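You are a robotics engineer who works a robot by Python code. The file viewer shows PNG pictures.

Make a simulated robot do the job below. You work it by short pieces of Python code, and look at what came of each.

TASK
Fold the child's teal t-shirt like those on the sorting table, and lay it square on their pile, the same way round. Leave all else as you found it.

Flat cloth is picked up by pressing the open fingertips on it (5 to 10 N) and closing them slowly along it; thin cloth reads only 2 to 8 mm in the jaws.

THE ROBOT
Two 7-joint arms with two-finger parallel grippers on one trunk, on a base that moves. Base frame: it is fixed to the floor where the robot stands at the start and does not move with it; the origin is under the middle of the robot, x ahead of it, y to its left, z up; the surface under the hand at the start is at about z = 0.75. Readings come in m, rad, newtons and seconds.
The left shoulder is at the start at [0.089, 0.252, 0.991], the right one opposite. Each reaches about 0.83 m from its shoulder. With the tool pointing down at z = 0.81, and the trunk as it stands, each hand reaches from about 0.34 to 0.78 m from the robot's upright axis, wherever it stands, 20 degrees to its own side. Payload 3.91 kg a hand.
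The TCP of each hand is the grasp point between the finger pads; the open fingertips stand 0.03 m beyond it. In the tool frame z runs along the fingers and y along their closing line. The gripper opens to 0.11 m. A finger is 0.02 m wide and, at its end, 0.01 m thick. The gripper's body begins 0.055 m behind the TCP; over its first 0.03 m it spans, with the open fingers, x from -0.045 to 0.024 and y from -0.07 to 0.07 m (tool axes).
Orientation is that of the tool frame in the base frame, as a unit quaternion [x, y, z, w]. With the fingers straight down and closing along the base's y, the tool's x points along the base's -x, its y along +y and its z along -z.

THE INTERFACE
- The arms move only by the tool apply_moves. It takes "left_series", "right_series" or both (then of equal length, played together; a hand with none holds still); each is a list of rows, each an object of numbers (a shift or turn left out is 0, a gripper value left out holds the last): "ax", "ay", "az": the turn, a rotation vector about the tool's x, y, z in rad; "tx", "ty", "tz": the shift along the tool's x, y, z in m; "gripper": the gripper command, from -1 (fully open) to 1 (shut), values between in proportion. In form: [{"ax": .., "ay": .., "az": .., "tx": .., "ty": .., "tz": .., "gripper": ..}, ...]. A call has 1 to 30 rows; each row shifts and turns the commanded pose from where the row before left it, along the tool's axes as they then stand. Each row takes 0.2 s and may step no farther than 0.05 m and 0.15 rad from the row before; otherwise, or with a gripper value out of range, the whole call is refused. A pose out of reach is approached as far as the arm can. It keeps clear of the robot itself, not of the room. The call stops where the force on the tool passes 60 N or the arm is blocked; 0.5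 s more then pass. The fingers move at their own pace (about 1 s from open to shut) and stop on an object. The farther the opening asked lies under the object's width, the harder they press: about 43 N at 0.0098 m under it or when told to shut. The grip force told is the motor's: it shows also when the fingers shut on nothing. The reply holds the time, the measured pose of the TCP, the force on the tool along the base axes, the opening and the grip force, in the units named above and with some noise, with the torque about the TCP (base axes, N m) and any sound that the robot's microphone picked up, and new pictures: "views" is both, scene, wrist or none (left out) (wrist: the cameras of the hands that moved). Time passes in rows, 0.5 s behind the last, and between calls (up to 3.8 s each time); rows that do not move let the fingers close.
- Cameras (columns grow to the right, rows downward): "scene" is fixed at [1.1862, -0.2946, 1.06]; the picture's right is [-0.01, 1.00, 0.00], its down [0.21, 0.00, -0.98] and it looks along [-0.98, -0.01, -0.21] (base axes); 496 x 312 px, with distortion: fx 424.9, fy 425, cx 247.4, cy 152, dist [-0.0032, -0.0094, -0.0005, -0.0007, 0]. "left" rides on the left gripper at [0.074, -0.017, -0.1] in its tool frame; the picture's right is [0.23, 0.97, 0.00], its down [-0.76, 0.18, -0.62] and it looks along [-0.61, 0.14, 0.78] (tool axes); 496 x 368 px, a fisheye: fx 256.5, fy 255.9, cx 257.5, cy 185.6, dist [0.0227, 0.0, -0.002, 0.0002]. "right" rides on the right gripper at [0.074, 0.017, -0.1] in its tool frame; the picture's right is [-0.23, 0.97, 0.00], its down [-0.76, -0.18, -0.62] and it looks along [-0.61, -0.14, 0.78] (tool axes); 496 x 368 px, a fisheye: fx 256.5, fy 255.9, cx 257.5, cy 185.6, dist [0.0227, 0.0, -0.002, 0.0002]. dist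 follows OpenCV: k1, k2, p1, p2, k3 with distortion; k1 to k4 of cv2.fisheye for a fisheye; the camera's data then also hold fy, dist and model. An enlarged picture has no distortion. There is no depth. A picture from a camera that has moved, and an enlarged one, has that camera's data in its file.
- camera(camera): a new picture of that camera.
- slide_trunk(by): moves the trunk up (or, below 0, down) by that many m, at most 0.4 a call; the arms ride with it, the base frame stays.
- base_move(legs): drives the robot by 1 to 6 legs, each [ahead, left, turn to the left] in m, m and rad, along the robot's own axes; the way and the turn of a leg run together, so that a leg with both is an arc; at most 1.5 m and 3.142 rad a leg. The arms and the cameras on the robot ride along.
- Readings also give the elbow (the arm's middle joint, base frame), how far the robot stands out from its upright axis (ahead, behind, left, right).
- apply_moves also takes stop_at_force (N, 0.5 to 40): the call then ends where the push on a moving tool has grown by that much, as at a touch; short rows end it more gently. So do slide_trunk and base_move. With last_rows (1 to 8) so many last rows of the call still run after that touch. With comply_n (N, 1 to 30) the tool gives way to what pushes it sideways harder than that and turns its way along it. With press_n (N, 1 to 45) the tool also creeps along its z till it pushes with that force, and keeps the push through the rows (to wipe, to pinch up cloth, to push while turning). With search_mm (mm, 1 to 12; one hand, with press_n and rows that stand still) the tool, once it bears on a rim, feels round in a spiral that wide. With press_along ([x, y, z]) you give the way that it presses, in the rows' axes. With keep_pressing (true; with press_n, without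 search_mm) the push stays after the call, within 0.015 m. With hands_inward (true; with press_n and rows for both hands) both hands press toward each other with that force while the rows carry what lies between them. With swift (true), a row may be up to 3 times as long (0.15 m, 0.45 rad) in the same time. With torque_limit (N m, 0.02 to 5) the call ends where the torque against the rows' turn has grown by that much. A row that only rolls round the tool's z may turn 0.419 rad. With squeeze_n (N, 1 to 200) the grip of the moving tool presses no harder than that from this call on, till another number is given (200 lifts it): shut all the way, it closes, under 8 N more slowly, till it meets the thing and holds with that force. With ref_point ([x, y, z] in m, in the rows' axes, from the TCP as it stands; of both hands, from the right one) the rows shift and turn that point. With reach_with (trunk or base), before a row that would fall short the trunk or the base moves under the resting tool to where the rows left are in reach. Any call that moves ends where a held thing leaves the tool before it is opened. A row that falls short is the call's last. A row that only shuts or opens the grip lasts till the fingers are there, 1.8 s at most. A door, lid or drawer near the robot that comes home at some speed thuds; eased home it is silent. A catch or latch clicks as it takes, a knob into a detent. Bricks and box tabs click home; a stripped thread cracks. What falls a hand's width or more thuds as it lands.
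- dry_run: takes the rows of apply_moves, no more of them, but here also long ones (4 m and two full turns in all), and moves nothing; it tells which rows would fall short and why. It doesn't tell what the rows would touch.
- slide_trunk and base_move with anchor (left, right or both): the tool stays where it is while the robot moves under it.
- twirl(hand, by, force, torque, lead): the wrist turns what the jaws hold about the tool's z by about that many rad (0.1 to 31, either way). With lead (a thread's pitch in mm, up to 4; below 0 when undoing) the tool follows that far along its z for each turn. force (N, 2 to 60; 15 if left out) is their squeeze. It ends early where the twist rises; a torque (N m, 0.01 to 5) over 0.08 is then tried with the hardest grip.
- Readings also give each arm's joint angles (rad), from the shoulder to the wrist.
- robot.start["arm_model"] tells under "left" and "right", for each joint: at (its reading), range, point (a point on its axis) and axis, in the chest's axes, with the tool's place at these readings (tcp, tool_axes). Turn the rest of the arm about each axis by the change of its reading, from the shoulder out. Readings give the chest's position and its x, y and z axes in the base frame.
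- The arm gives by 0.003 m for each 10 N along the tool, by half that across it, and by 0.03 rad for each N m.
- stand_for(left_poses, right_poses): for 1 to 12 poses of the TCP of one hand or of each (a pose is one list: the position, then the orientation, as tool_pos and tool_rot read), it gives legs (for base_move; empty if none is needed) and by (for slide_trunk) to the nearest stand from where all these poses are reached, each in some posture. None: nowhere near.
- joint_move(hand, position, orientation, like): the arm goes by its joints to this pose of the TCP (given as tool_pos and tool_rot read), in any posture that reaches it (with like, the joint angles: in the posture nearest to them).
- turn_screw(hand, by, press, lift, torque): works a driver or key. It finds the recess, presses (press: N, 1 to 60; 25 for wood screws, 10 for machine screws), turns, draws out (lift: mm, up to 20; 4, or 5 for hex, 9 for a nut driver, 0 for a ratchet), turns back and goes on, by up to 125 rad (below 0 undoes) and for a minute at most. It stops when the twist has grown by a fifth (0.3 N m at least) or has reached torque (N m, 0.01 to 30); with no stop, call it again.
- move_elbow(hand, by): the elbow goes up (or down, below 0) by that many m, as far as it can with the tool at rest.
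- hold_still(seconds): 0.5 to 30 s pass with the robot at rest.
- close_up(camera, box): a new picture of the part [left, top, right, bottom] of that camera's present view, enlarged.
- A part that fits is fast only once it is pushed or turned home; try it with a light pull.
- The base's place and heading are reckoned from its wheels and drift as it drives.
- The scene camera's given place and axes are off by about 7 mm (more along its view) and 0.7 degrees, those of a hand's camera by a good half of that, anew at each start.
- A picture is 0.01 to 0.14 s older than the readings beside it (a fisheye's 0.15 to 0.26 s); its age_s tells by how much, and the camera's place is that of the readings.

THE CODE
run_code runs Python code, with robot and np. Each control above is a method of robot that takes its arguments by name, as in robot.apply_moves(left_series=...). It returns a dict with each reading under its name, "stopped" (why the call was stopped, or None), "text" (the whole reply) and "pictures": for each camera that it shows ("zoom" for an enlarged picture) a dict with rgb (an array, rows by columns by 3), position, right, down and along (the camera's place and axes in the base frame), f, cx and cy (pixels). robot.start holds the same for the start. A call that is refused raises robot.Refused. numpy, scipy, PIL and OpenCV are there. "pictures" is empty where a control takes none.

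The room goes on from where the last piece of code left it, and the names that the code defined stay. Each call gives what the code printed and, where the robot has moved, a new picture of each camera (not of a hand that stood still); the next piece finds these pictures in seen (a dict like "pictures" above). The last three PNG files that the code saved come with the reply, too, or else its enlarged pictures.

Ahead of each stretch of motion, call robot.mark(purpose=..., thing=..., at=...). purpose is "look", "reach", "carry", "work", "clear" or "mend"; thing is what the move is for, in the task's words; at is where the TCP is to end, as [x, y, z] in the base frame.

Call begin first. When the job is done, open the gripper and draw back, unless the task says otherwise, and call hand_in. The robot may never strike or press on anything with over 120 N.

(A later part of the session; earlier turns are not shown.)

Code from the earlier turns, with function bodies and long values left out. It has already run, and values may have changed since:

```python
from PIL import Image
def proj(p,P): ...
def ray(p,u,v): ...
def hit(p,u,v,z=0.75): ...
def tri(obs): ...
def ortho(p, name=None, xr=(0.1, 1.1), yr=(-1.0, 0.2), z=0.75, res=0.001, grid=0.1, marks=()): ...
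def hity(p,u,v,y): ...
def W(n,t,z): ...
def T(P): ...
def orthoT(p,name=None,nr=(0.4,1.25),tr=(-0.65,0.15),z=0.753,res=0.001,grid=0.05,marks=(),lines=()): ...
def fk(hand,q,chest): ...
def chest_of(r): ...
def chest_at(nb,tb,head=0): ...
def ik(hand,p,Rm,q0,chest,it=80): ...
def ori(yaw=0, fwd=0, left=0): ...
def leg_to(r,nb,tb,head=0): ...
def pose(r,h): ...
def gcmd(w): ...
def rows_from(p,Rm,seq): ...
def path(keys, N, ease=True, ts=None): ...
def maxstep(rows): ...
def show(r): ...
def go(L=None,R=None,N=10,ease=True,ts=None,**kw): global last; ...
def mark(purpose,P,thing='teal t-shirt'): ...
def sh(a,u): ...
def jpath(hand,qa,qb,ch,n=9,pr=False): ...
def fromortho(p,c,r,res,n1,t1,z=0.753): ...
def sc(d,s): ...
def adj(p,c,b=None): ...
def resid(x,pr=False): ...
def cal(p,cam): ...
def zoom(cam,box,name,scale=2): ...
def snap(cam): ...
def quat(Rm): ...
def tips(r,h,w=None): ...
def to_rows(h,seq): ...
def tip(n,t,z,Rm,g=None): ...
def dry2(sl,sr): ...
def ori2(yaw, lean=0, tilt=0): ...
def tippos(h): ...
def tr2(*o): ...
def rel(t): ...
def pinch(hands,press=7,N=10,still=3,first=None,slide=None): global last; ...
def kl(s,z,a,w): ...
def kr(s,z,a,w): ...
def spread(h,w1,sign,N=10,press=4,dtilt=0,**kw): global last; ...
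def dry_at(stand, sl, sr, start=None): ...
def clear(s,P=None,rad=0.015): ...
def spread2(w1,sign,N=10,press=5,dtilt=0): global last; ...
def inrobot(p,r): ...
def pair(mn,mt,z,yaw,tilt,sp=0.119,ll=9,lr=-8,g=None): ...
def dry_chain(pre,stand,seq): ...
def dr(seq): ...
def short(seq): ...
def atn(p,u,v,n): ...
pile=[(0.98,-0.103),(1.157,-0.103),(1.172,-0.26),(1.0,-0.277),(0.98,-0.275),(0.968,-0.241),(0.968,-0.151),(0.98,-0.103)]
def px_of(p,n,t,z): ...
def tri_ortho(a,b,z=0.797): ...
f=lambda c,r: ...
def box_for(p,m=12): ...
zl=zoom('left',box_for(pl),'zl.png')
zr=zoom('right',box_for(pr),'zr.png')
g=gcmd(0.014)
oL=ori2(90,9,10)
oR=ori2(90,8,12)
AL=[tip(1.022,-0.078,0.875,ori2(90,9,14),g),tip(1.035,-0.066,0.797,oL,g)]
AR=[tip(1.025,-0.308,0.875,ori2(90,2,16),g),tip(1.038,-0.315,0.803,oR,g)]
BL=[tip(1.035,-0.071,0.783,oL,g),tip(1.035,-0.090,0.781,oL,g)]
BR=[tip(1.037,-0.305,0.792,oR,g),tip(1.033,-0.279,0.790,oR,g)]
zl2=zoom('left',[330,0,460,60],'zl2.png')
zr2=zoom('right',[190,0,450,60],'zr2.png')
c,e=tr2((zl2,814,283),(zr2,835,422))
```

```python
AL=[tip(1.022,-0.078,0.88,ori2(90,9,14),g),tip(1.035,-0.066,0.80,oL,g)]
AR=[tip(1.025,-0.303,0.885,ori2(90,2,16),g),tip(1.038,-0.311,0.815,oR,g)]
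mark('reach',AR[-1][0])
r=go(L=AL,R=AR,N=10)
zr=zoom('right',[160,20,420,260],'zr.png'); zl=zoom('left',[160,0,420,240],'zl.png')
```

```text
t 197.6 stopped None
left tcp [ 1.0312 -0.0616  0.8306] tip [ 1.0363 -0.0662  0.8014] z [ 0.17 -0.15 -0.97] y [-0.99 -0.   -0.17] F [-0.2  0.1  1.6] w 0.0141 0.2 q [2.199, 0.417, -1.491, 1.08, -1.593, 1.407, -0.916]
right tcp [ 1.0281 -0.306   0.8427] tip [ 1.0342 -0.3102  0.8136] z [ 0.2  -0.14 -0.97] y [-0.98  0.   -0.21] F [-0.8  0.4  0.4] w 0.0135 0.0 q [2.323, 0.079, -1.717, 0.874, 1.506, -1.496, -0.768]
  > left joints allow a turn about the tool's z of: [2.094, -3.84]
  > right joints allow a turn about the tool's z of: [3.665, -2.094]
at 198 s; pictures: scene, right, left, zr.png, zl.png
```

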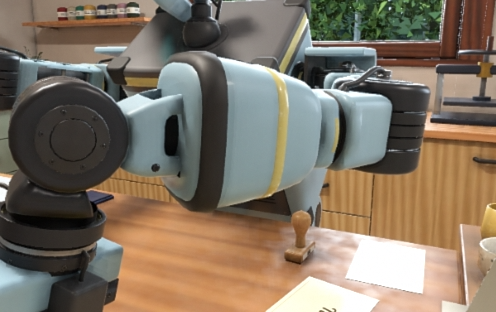

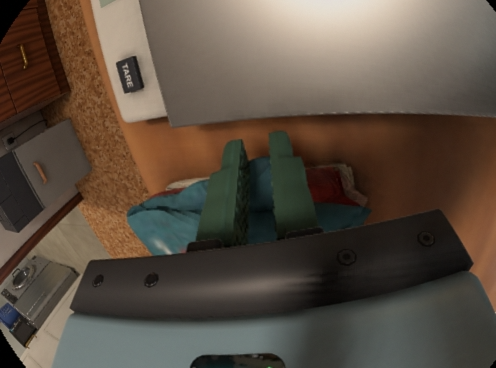

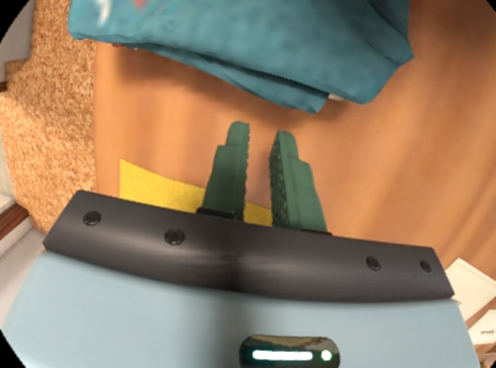

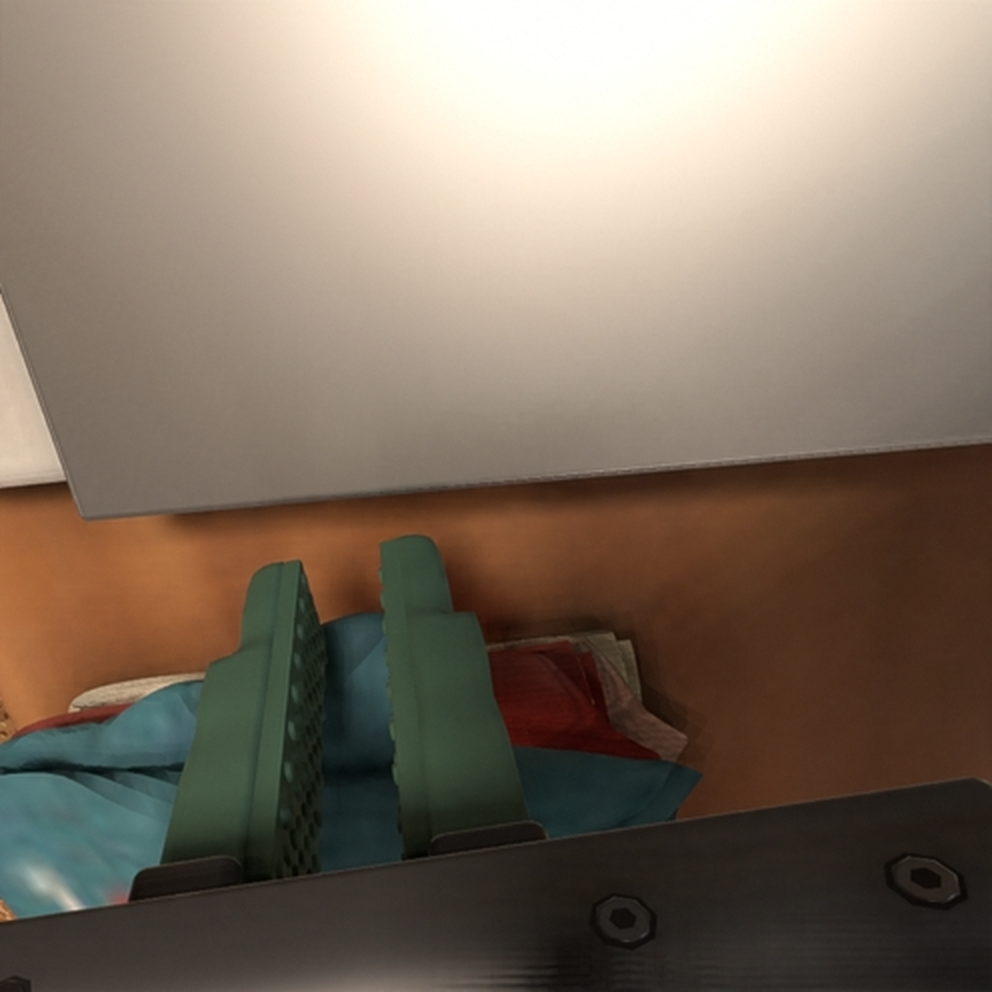

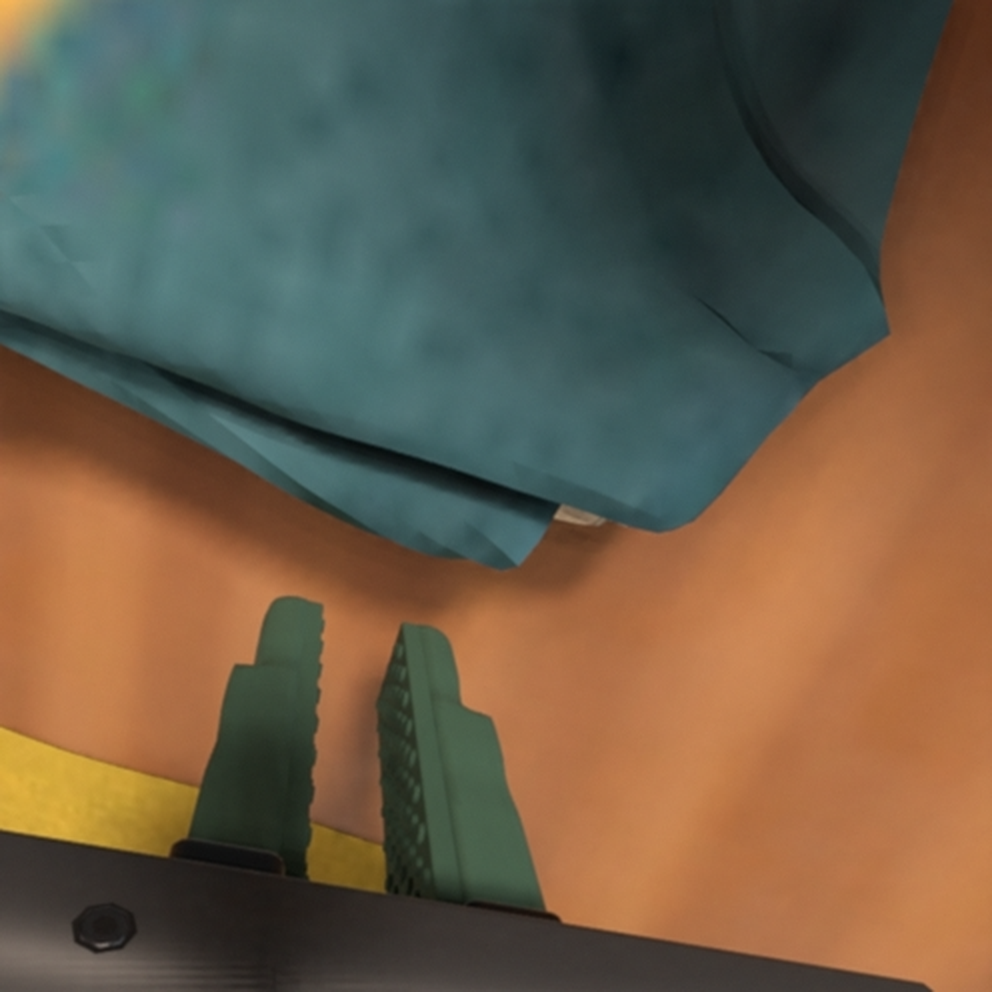

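```python
BL=[tip(1.031,-0.070,0.783,oL,g),tip(1.030,-0.091,0.780,oL,g)]
BR=[tip(1.036,-0.306,0.793,oR,g),tip(1.033,-0.277,0.790,oR,g)]
mark('work',BR[-1][0])
r=go(L=BL,R=BR,N=10,ts=[0,0.42,1],stop_at_force=6)
zr=zoom('right',[160,20,420,260],'zr.png'); zl=zoom('left',[160,0,420,240],'zl.png')
```

```text
t 200.6 stopped stopped in row 10 (right hand): the force on the tool changed by as much as was asked; the commanded pose now lies on the row's line, as far along as the tool got
left tcp [ 1.0249 -0.083   0.8101] tip [ 1.0302 -0.0879  0.781 ] z [ 0.18 -0.16 -0.97] y [-0.98 -0.   -0.18] F [-0.1  0.3  0.5] w 0.0141 0.1 q [2.164, 0.396, -1.499, 1.108, -1.618, 1.368, -0.866]
right tcp [ 1.029  -0.2765  0.82  ] tip [ 1.0351 -0.2808  0.791 ] z [ 0.2  -0.14 -0.97] y [-0.98  0.   -0.21] F [-0.3 -1.5 -0.2] w 0.0135 0.0 q [2.276, -0.009, -1.71, 0.787, 1.473, -1.48, -0.761]
  > left joints allow a turn about the tool's z of: [2.094, -3.84]
  > right joints allow a turn about the tool's z of: [3.665, -2.094]
  > stopped in row 10 (right hand): the force on the tool changed by as much as was asked; the commanded pose now lies on the row's line, as far along as the tool got
at 201 s; pictures: scene, right, left, zr.png, zl.png
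```

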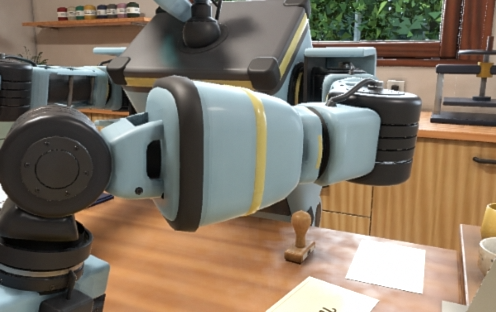

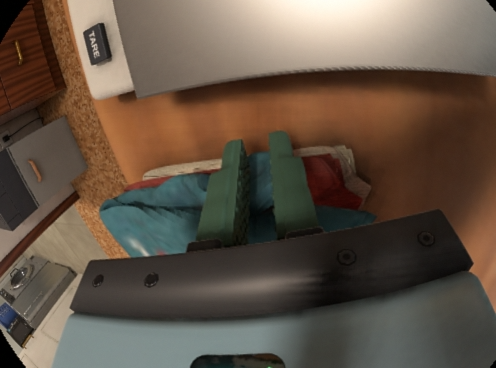

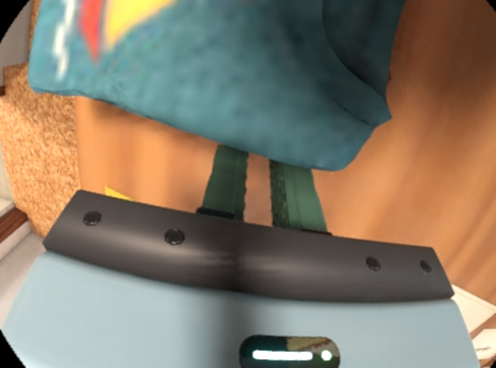

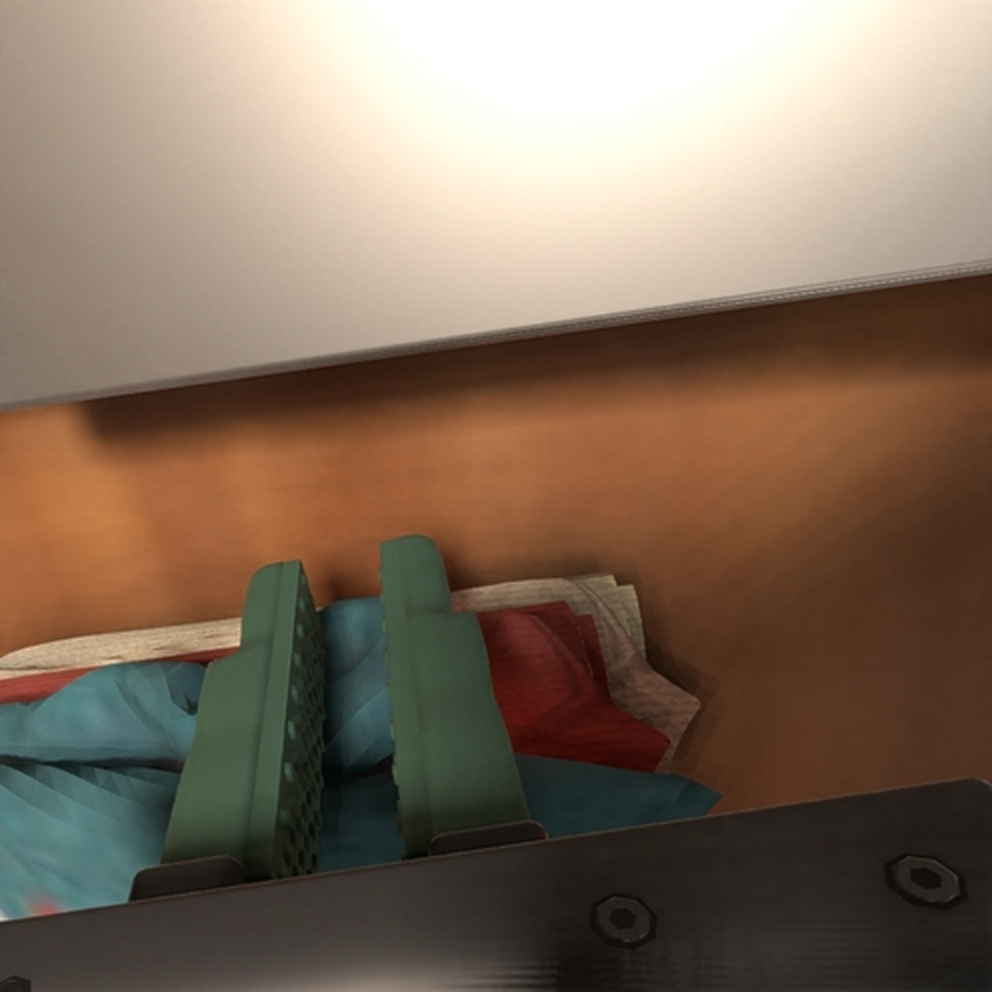

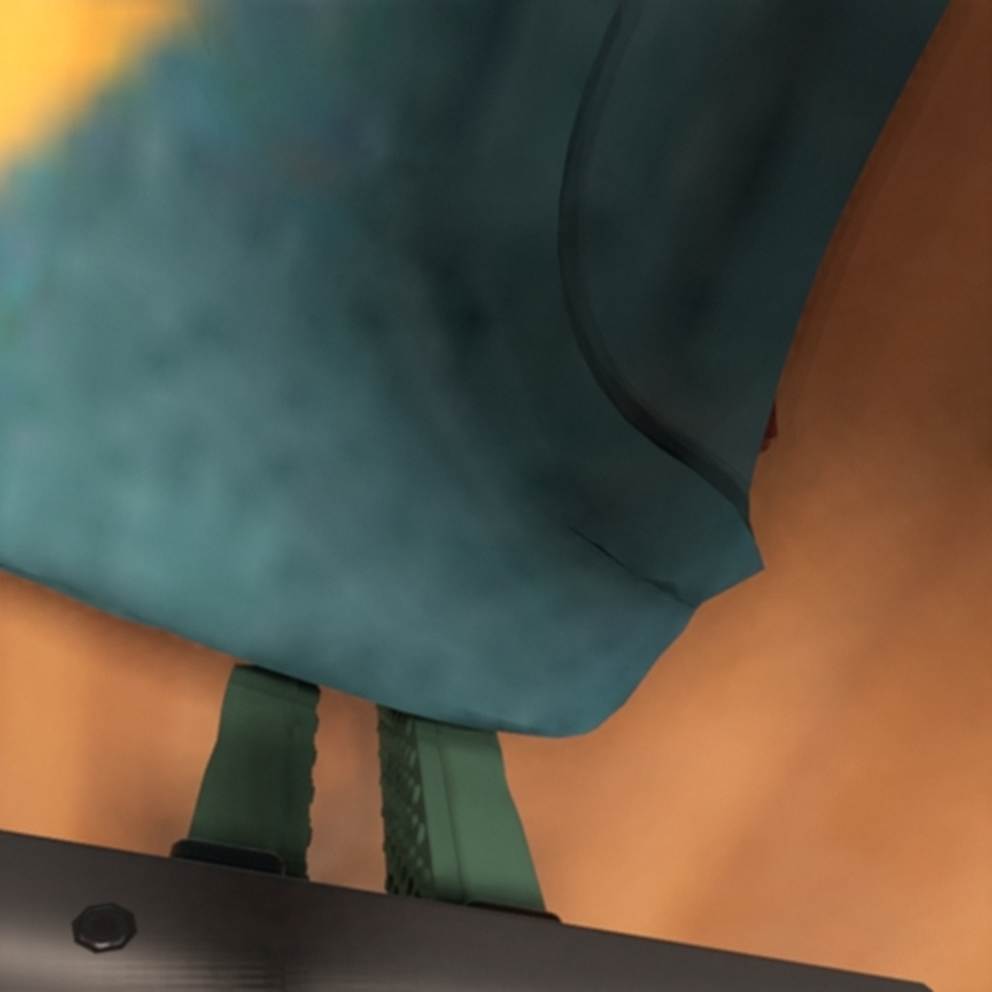

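```python
KL=[tip(1.030,-0.074,0.788,oL),tip(1.025,-0.074,0.86,ori2(90,9,14)),tip(1.0,-0.135,0.96,ori2(90,9,20))]
KR=[tip(1.035,-0.298,0.799,oR),tip(1.028,-0.300,0.865,ori2(90,3,15)),tip(1.0,-0.268,0.95,ori2(90,-8,20))]
mark('clear',KR[-1][0])
r=go(L=KL,R=KR,N=12,ts=[0,0.22,0.55,1])
pl=snap('left'); pr=snap('right')
zl=zoom('left',box_for(pl),'zl.png'); zr=zoom('right',box_for(pr),'zr.png')
a=orthoT(zr,'oR.png',nr=(0.92,1.22),tr=(-0.35,-0.05),z=0.80,res=0.0004,lines=[pile])
b=orthoT(zl,'oL.png',nr=(0.92,1.22),tr=(-0.35,-0.05),z=0.80,res=0.0004,lines=[pile])
```

```text
t 203.5 stopped None
left tcp [ 0.9884 -0.1298  0.9865] tip [ 0.9985 -0.1345  0.9586] z [ 0.34 -0.16 -0.93] y [-0.94 -0.   -0.34] F [ 0.8 -0.1 -0.2] w 0.0141 0.1 q [2.428, 0.382, -1.407, 1.299, -1.616, 1.534, -0.656]
right tcp [ 0.9875 -0.2717  0.9783] tip [ 0.9978 -0.2674  0.9504] z [ 0.34  0.14 -0.93] y [-0.94 -0.   -0.35] F [-0.1  0.4 -0.1] w 0.0135 0.0 q [2.468, 0.258, -1.496, 1.223, 1.559, -1.473, -0.623]
  > left joints allow a turn about the tool's z of: [2.269, -3.665]
  > right joints allow a turn about the tool's z of: [3.491, -2.269]
at 204 s; pictures: scene, right, left, zr.png, oR.png, oL.png
```

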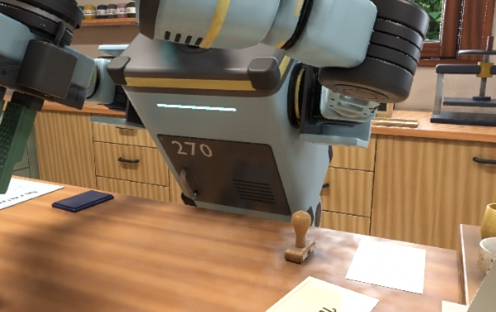

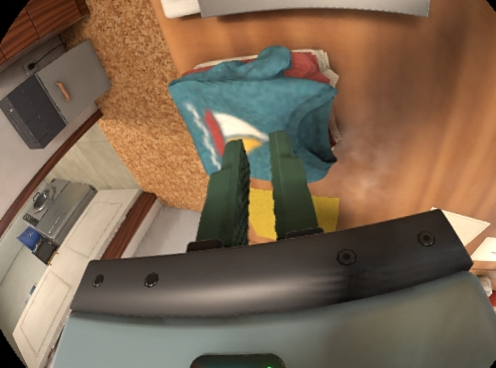

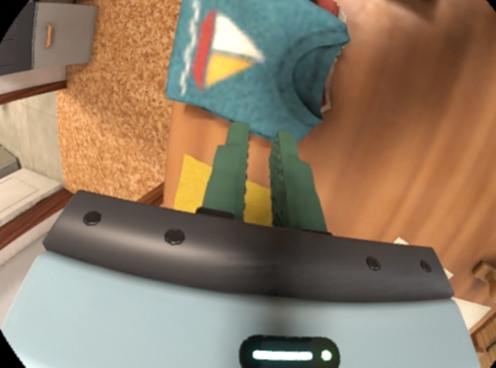

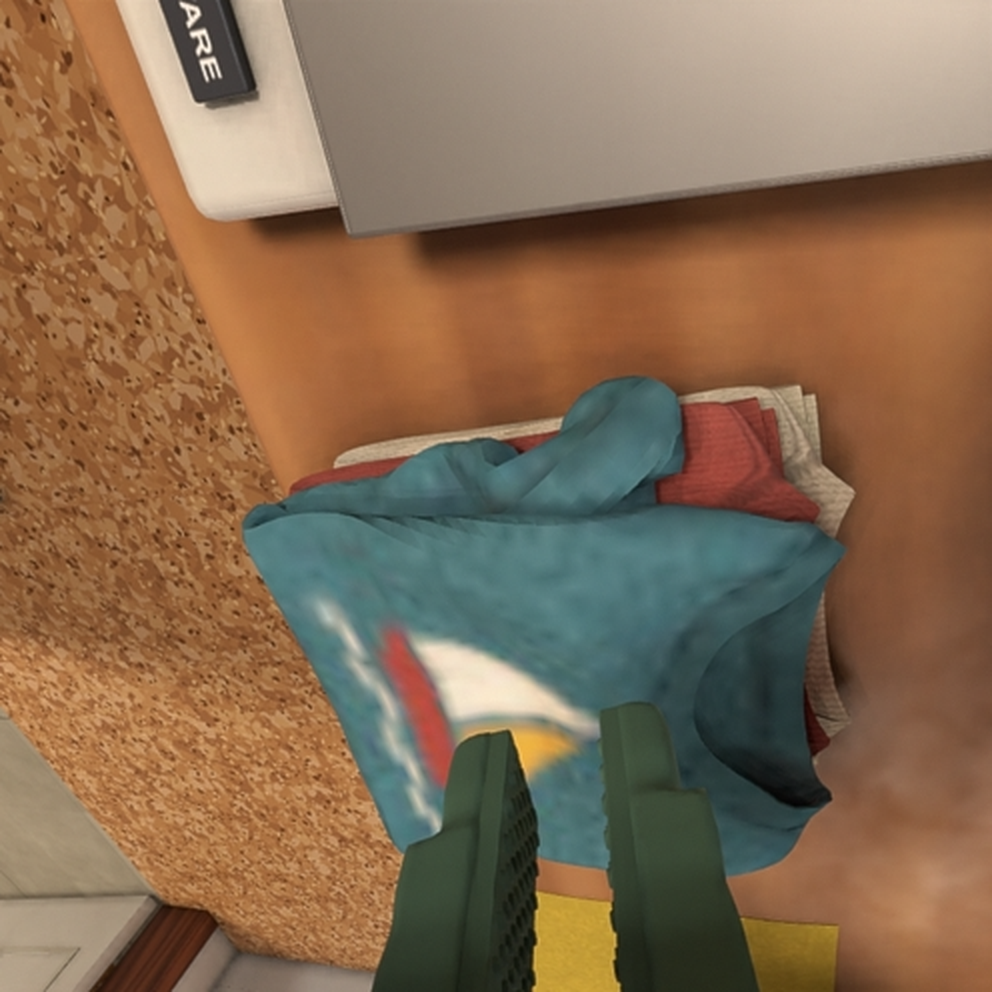

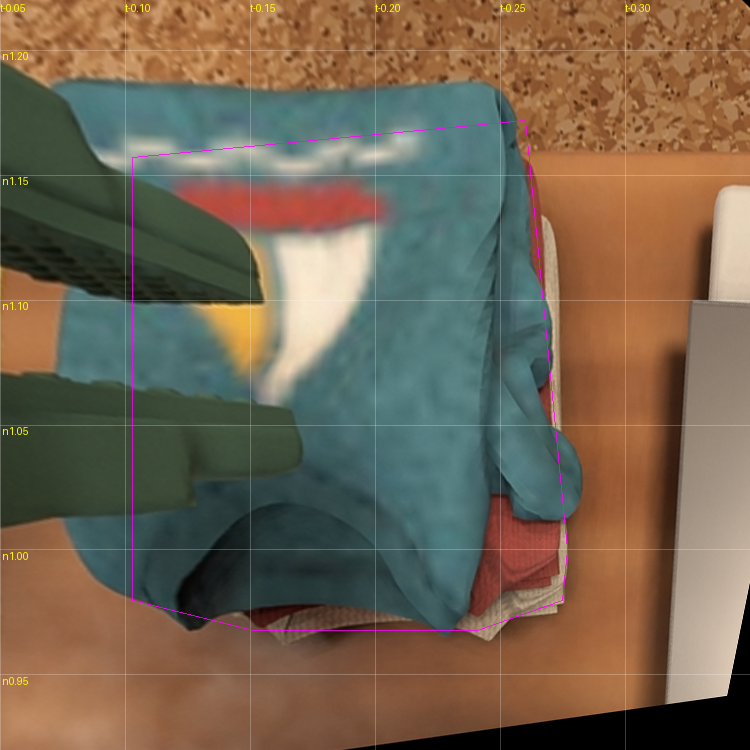

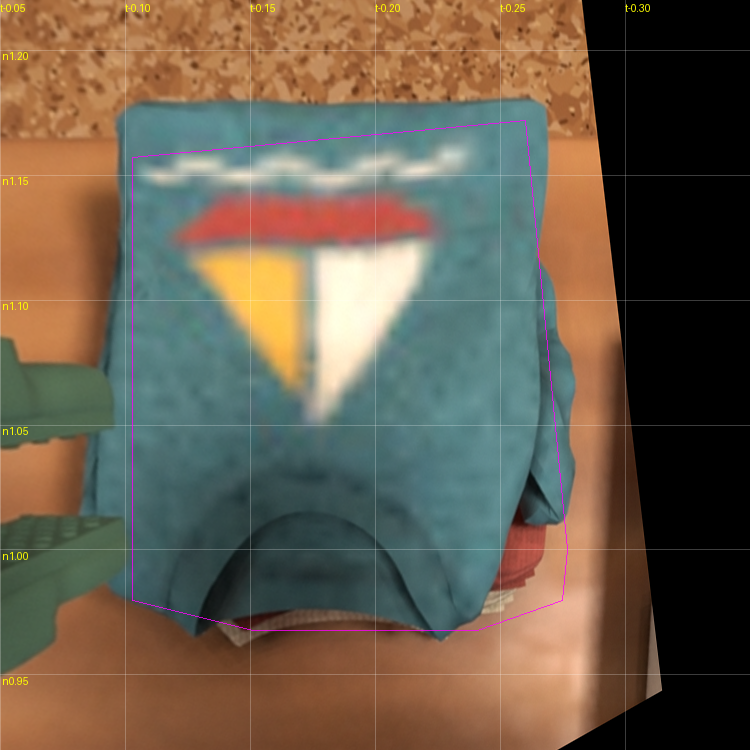

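```python
for nm,a,b in [('hull R tip',(439,231),(391,208)),('white top R',(428,243),(377,230)),('yellow top R',(305,252),(268,243)),('sail tip',(313,424),(265,402)),('wave R',(470,155),(420,146)),('collar top',(310,512),(285,502)),('neck L',(195,636),(191,630)),('neck R',(441,640),(447,636)),('far R corner',(540,101),(495,85)),('far L corner',(122,105),(60,82)),('lobe',(560,523),(565,519)),('flap corner',(553,510),(533,508)),('red corner',(537,580),(557,583)),('cream neckL',(238,646),(287,644))]:
    print(nm,tri_ortho(f(*a),f(*b),z=0.80))
Image.open('zl.png').save('zl_b.png')
```

```text
hull R tip (array([ 1.1152, -0.2222,  0.8259]), np.float64(2.4))
white top R (array([ 1.1087, -0.2176,  0.8267]), np.float64(0.1))
yellow top R (array([ 1.1093, -0.1726,  0.8191]), np.float64(0.1))
sail tip (array([ 1.0456, -0.1762,  0.8249]), np.float64(3.1))
wave R (array([ 1.14  , -0.2327,  0.8264]), np.float64(1.2))
collar top (array([ 1.0141, -0.1745,  0.8136]), np.float64(1.6))
neck L (array([ 0.9667, -0.1285,  0.8024]), np.float64(1.5))
neck R (array([ 0.9649, -0.227 ,  0.7967]), np.float64(1.6))
far R corner (array([ 1.162 , -0.259 ,  0.8249]), np.float64(0.5))
far L corner (array([ 1.1585, -0.1069,  0.8287]), np.float64(1.2))
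lobe (array([ 1.0122, -0.275 ,  0.7973]), np.float64(1.7))
flap corner (array([ 1.0138, -0.2676,  0.8116]), np.float64(0.5))
red corner (array([ 0.989 , -0.2684,  0.7871]), np.float64(0.1))
cream neckL (array([ 0.9628, -0.1416,  0.7701]), np.float64(2.1))
at 204 s; pictures: zl_b.png
```

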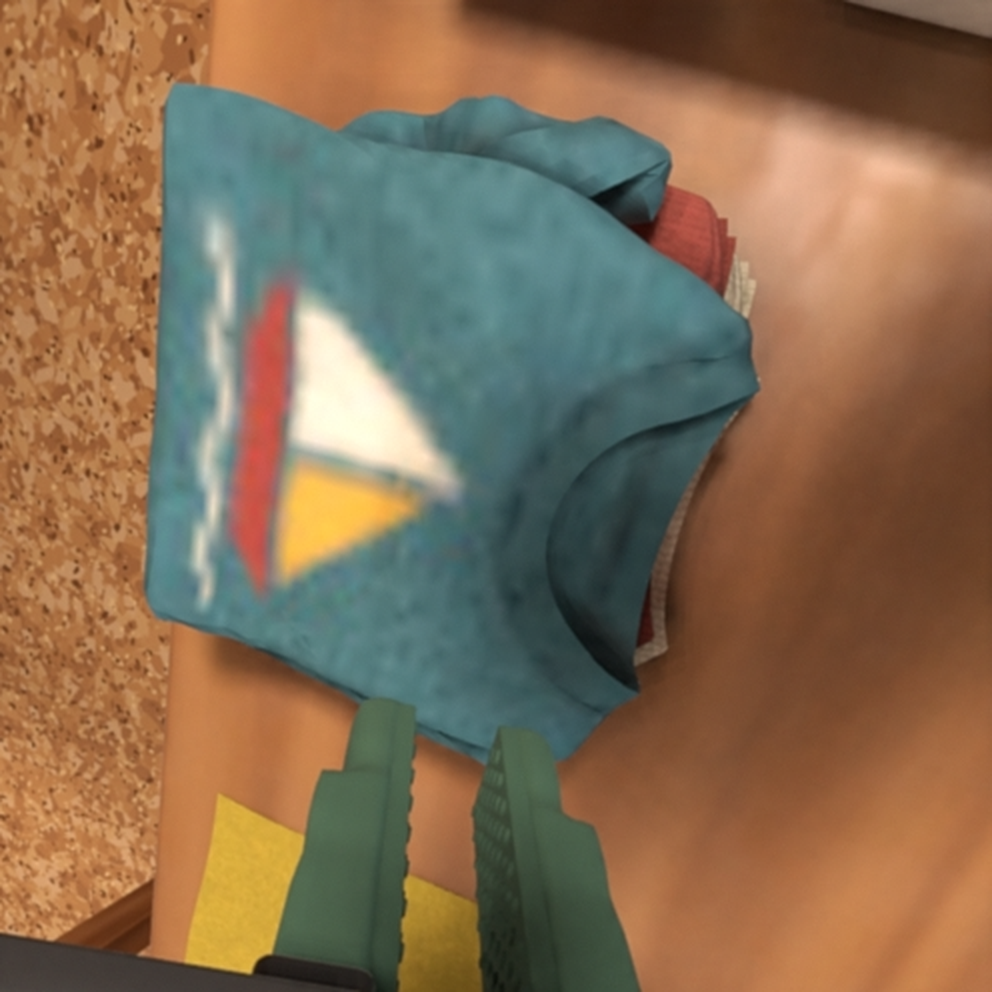

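```python
zl_prev,zr_prev=zl,zr
oL=ori2(90,9,39); oR=ori2(90,-8,39)
AL=[tip(1.105,-0.127,0.895,ori2(90,9,33)),tip(1.141,-0.125,0.842,oL)]
AR=[tip(1.105,-0.248,0.89,ori2(90,-8,33)),tip(1.143,-0.243,0.842,oR)]
BL=[tip(1.141,-0.125,0.790,oL)]; BR=[tip(1.143,-0.243,0.790,oR)]
txt=robot.dry_run(left_series=to_rows('left',[k[:2] for k in AL+BL]),right_series=to_rows('right',[k[:2] for k in AR+BR]))['text']; print(txt)
if txt.startswith('every'):
    mark('reach',AR[-1][0]); go(L=AL,R=AR,N=9)
    mark('work',BR[-1][0]); go(L=BL,R=BR,N=10,ease=False,stop_at_force=5)
```

```text
every row is in reach
t 205.8 stopped None
left tcp [ 1.1238 -0.1221  0.8657] tip [ 1.1424 -0.1268  0.8426] z [ 0.62 -0.16 -0.77] y [-0.78  0.   -0.63] F [ 0.2 -0.4 -0.3] w 0.0141 0.0 q [2.201, 0.262, -1.508, 0.958, -1.946, 1.005, -0.836]
right tcp [ 1.1257 -0.2481  0.8651] tip [ 1.1442 -0.2438  0.8419] z [ 0.62  0.14 -0.77] y [-0.78  0.   -0.62] F [-0.1  0.4  0. ] w 0.0135 0.1 q [2.238, -0.005, -1.592, 0.684, 1.271, -0.977, -0.838]
  > left joints allow a turn about the tool's z of: [2.094, -4.014]
  > right joints allow a turn about the tool's z of: [3.84, -2.094]
t 208.1 stopped stopped in row 9 (left hand): the force on the tool changed by as much as was asked; the commanded pose now lies on the row's line, as far along as the tool got
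left tcp [ 1.1225 -0.1205  0.8325] tip [ 1.1411 -0.1252  0.8095] z [ 0.62 -0.16 -0.77] y [-0.78  0.01 -0.63] F [0.8 1.1 3.3] w 0.0137 0.1 q [2.154, 0.265, -1.525, 0.963, -1.983, 0.958, -0.813]
right tcp [ 1.1227 -0.2472  0.8326] tip [ 1.1415 -0.2431  0.8096] z [ 0.63  0.14 -0.77] y [-0.77 -0.   -0.63] F [ 0.6 -0.3  1.6] w 0.0135 0.1 q [2.203, 0.007, -1.649, 0.716, 1.25, -0.922, -0.784]
  > left joints allow a turn about the tool's z of: [2.269, -4.189]
  > right joints allow a turn about the tool's z of: [3.84, -2.269]
  > stopped in row 9 (left hand): the force on the tool changed by as much as was asked; the commanded pose now lies on the row's line, as far along as the tool got
at 208 s; pictures: scene, right, left
```

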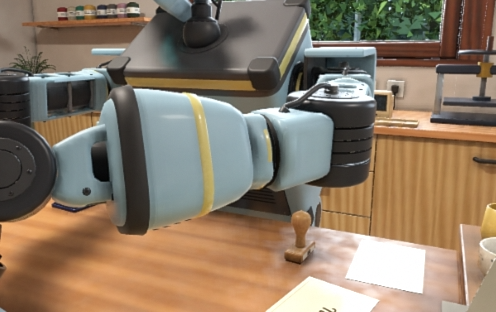

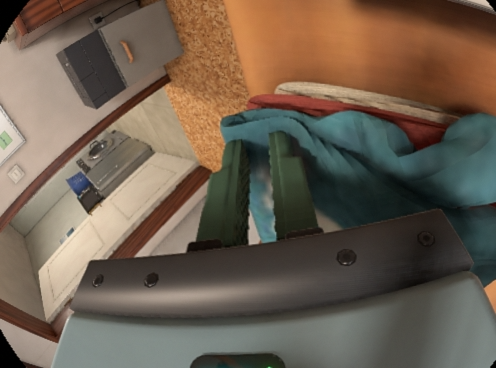

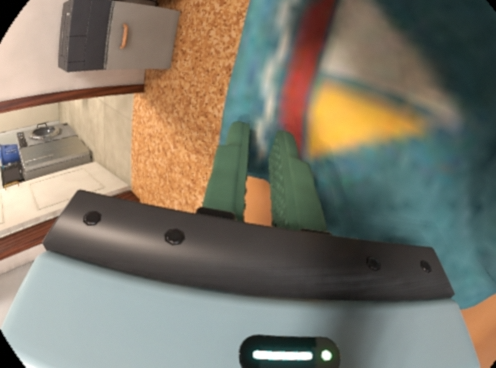

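```python
KL=[tip(1.139,-0.125,0.845,ori2(90,9,38)),tip(1.065,-0.125,0.875,ori2(90,9,28))]
KR=[tip(1.140,-0.243,0.845,ori2(90,-8,38)),tip(1.065,-0.243,0.875,ori2(90,-8,28))]
mark('reach',KR[-1][0])
r=go(L=KL,R=KR,N=8,ts=[0,0.4,1])
pl=snap('left'); pr=snap('right')
zl=zoom('left',[120,0,400,230],'zl.png'); zr=zoom('right',[130,30,400,260],'zr.png')
a=orthoT(zr,'oR.png',nr=(0.92,1.22),tr=(-0.35,-0.05),z=0.81,res=0.0004,lines=[pile])
b=orthoT(zl,'oL.png',nr=(0.92,1.22),tr=(-0.35,-0.05),z=0.81,res=0.0004,lines=[pile])
```

```text
t 210.5 stopped None
left tcp [ 1.0522 -0.12    0.9001] tip [ 1.0662 -0.1247  0.874 ] z [ 0.46 -0.16 -0.87] y [-0.88 -0.01 -0.47] F [-1.2  0.7 -0.7] w 0.0144 0.0 q [2.272, 0.375, -1.466, 1.227, -1.819, 1.276, -0.719]
right tcp [ 1.0537 -0.2485  0.8999] tip [ 1.0676 -0.2443  0.8736] z [ 0.46  0.14 -0.88] y [-0.88  0.   -0.47] F [-0.9  0.3 -0.2] w 0.0137 0.1 q [2.339, 0.14, -1.581, 1.031, 1.391, -1.232, -0.677]
  > left joints allow a turn about the tool's z of: [2.269, -3.84]
  > right joints allow a turn about the tool's z of: [3.665, -2.269]
at 210 s; pictures: scene, right, left, zr.png, oR.png, oL.png
```

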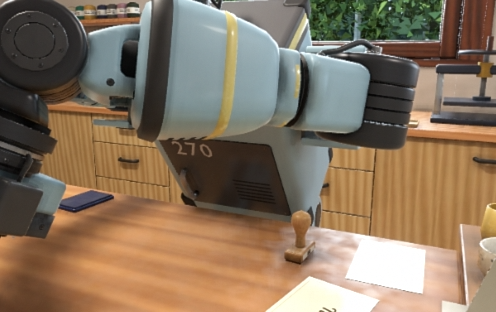

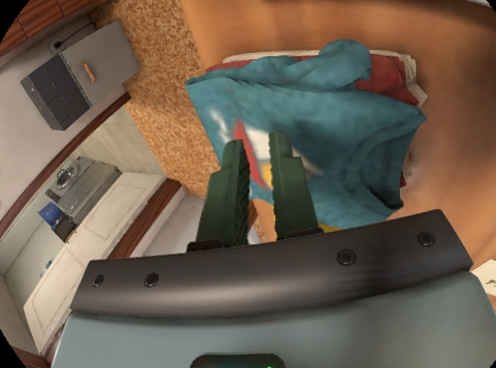

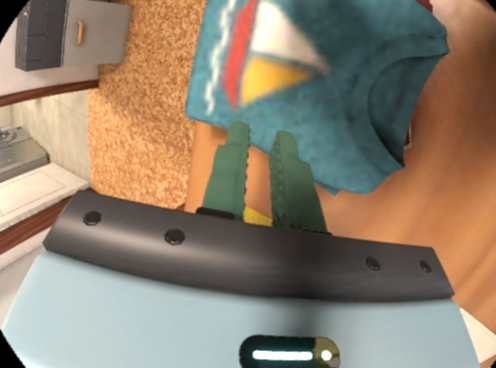

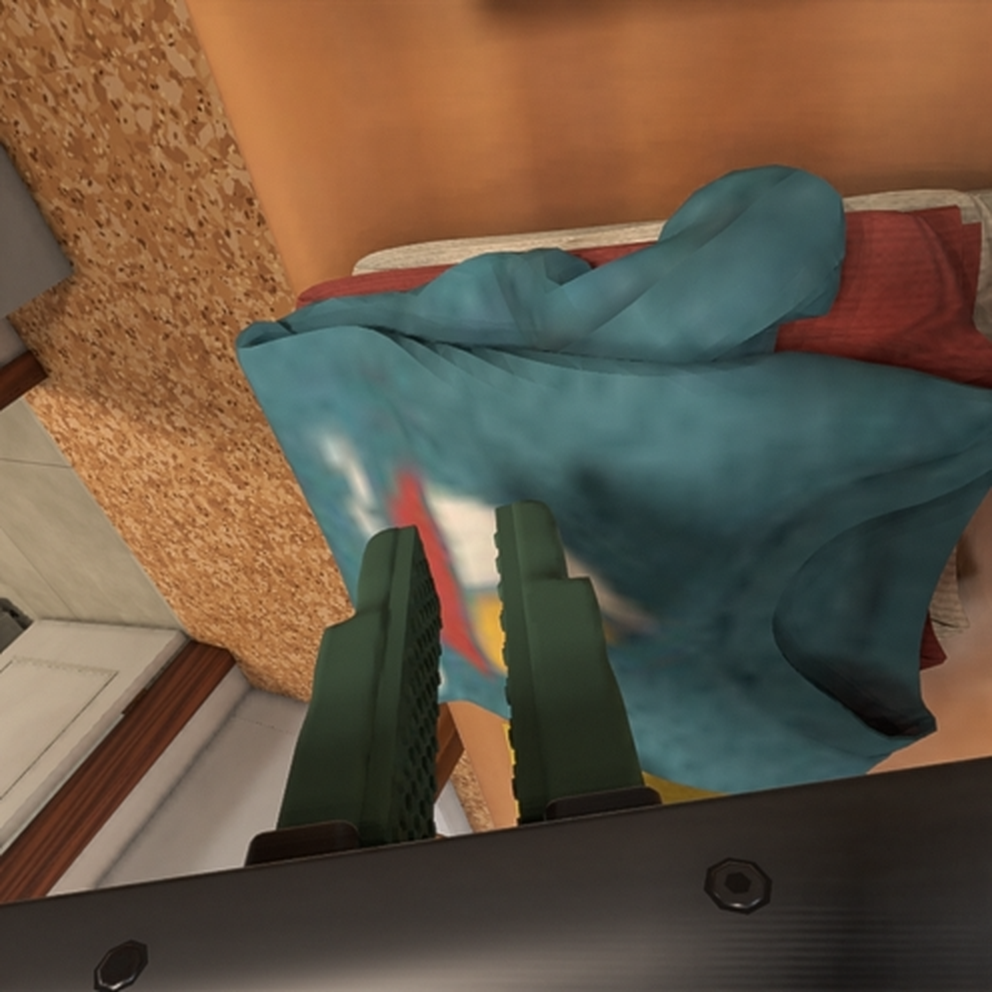

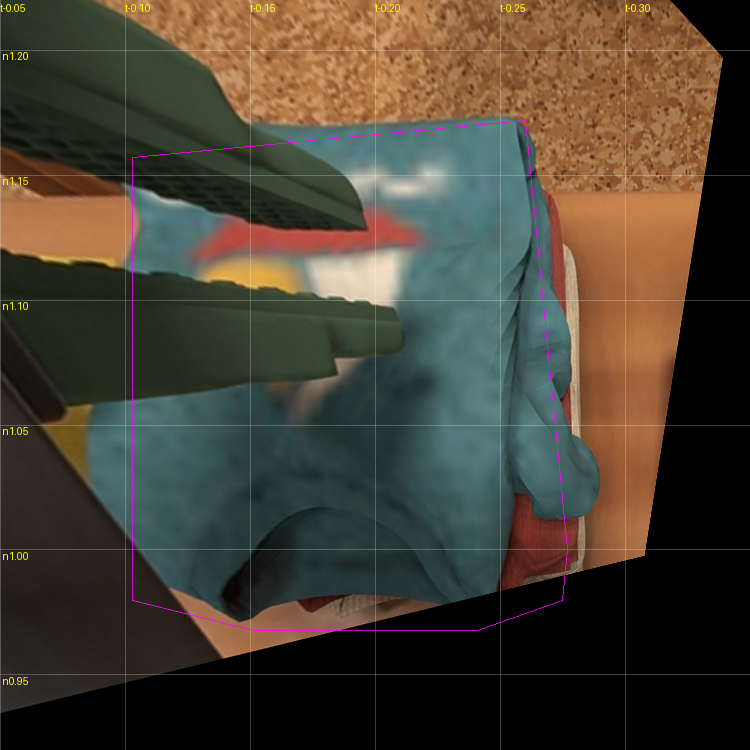

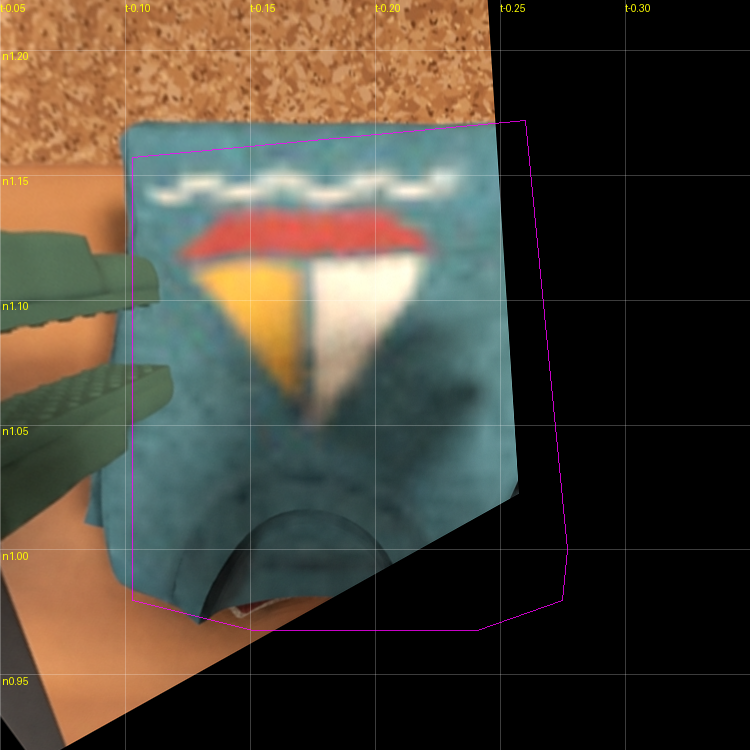

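```python
for nm,a,b in [('hull R tip',(433,248),(422,240)),('hull L tip',(177,258),(190,259)),('white top R',(422,262),(404,252)),('white top L',(313,260),(303,255)),('sail tip',(316,428),(298,420)),('wave R',(448,178),(432,175)),('collar top',(308,510),(325,507)),('neck L',(200,623),(243,621))]:
    print(nm,tri_ortho(f(*a),f(*b),z=0.81))
```

```text
hull R tip (array([ 1.1194, -0.2223,  0.8144]), np.float64(1.7))
hull L tip (array([ 1.1199, -0.1193,  0.8048]), np.float64(0.4))
white top R (array([ 1.1126, -0.2174,  0.817 ]), np.float64(1.9))
white top L (array([ 1.1147, -0.1752,  0.8136]), np.float64(0.9))
sail tip (array([ 1.0487, -0.1764,  0.8166]), np.float64(2.0))
wave R (array([ 1.1443, -0.2273,  0.8162]), np.float64(0.4))
collar top (array([ 1.017 , -0.1732,  0.8031]), np.float64(1.8))
neck L (array([ 0.9677, -0.1261,  0.7924]), np.float64(1.5))
at 210 s; pictures: none, as the robot has not moved
```

```python
KL=[tip(0.99,-0.115,0.945,ori2(90,9,26),0.0),tip(0.84,-0.09,0.99,ori2(90,9,24),-1.0)]
KR=[tip(0.99,-0.26,0.945,ori2(90,-8,26),0.0),tip(0.84,-0.31,0.99,ori2(90,-8,24),-1.0)]
print(robot.dry_run(left_series=to_rows('left',[k[:2] for k in KL]),right_series=to_rows('right',[k[:2] for k in KR]))['text'])
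mark('clear',KR[-1][0])
r=go(L=KL,R=KR,N=11)
pl=snap('left'); pr=snap('right')
zl=zoom('left',box_for(pl),'zl.png'); zr=zoom('right',box_for(pr),'zr.png')
b=orthoT(zl,'oL.png',nr=(0.92,1.22),tr=(-0.35,-0.05),z=0.805,res=0.0004,lines=[pile])
```

```text
every row is in reach
t 213.2 stopped None
left tcp [ 0.8258 -0.0843  1.0154] tip [ 0.838  -0.0892  0.9884] z [ 0.41 -0.16 -0.9 ] y [-0.91 -0.   -0.41] F [ 0.5  0.2 -0.3] w 0.1093 0.1 q [2.499, 0.731, -1.292, 2.037, -1.524, 1.632, -0.262]
right tcp [ 0.8263 -0.3137  1.0163] tip [ 0.8385 -0.3095  0.9892] z [ 0.41  0.14 -0.9 ] y [-0.91  0.   -0.41] F [-0.2  0.4  0.1] w 0.1102 0.0 q [2.609, 0.578, -1.426, 1.962, 1.639, -1.56, -0.188]
  > left joints allow a turn about the tool's z of: [2.618, -3.316]
  > right joints allow a turn about the tool's z of: [3.142, -2.793]
at 213 s; pictures: scene, right, left, zl.png, zr.png, oL.png
```

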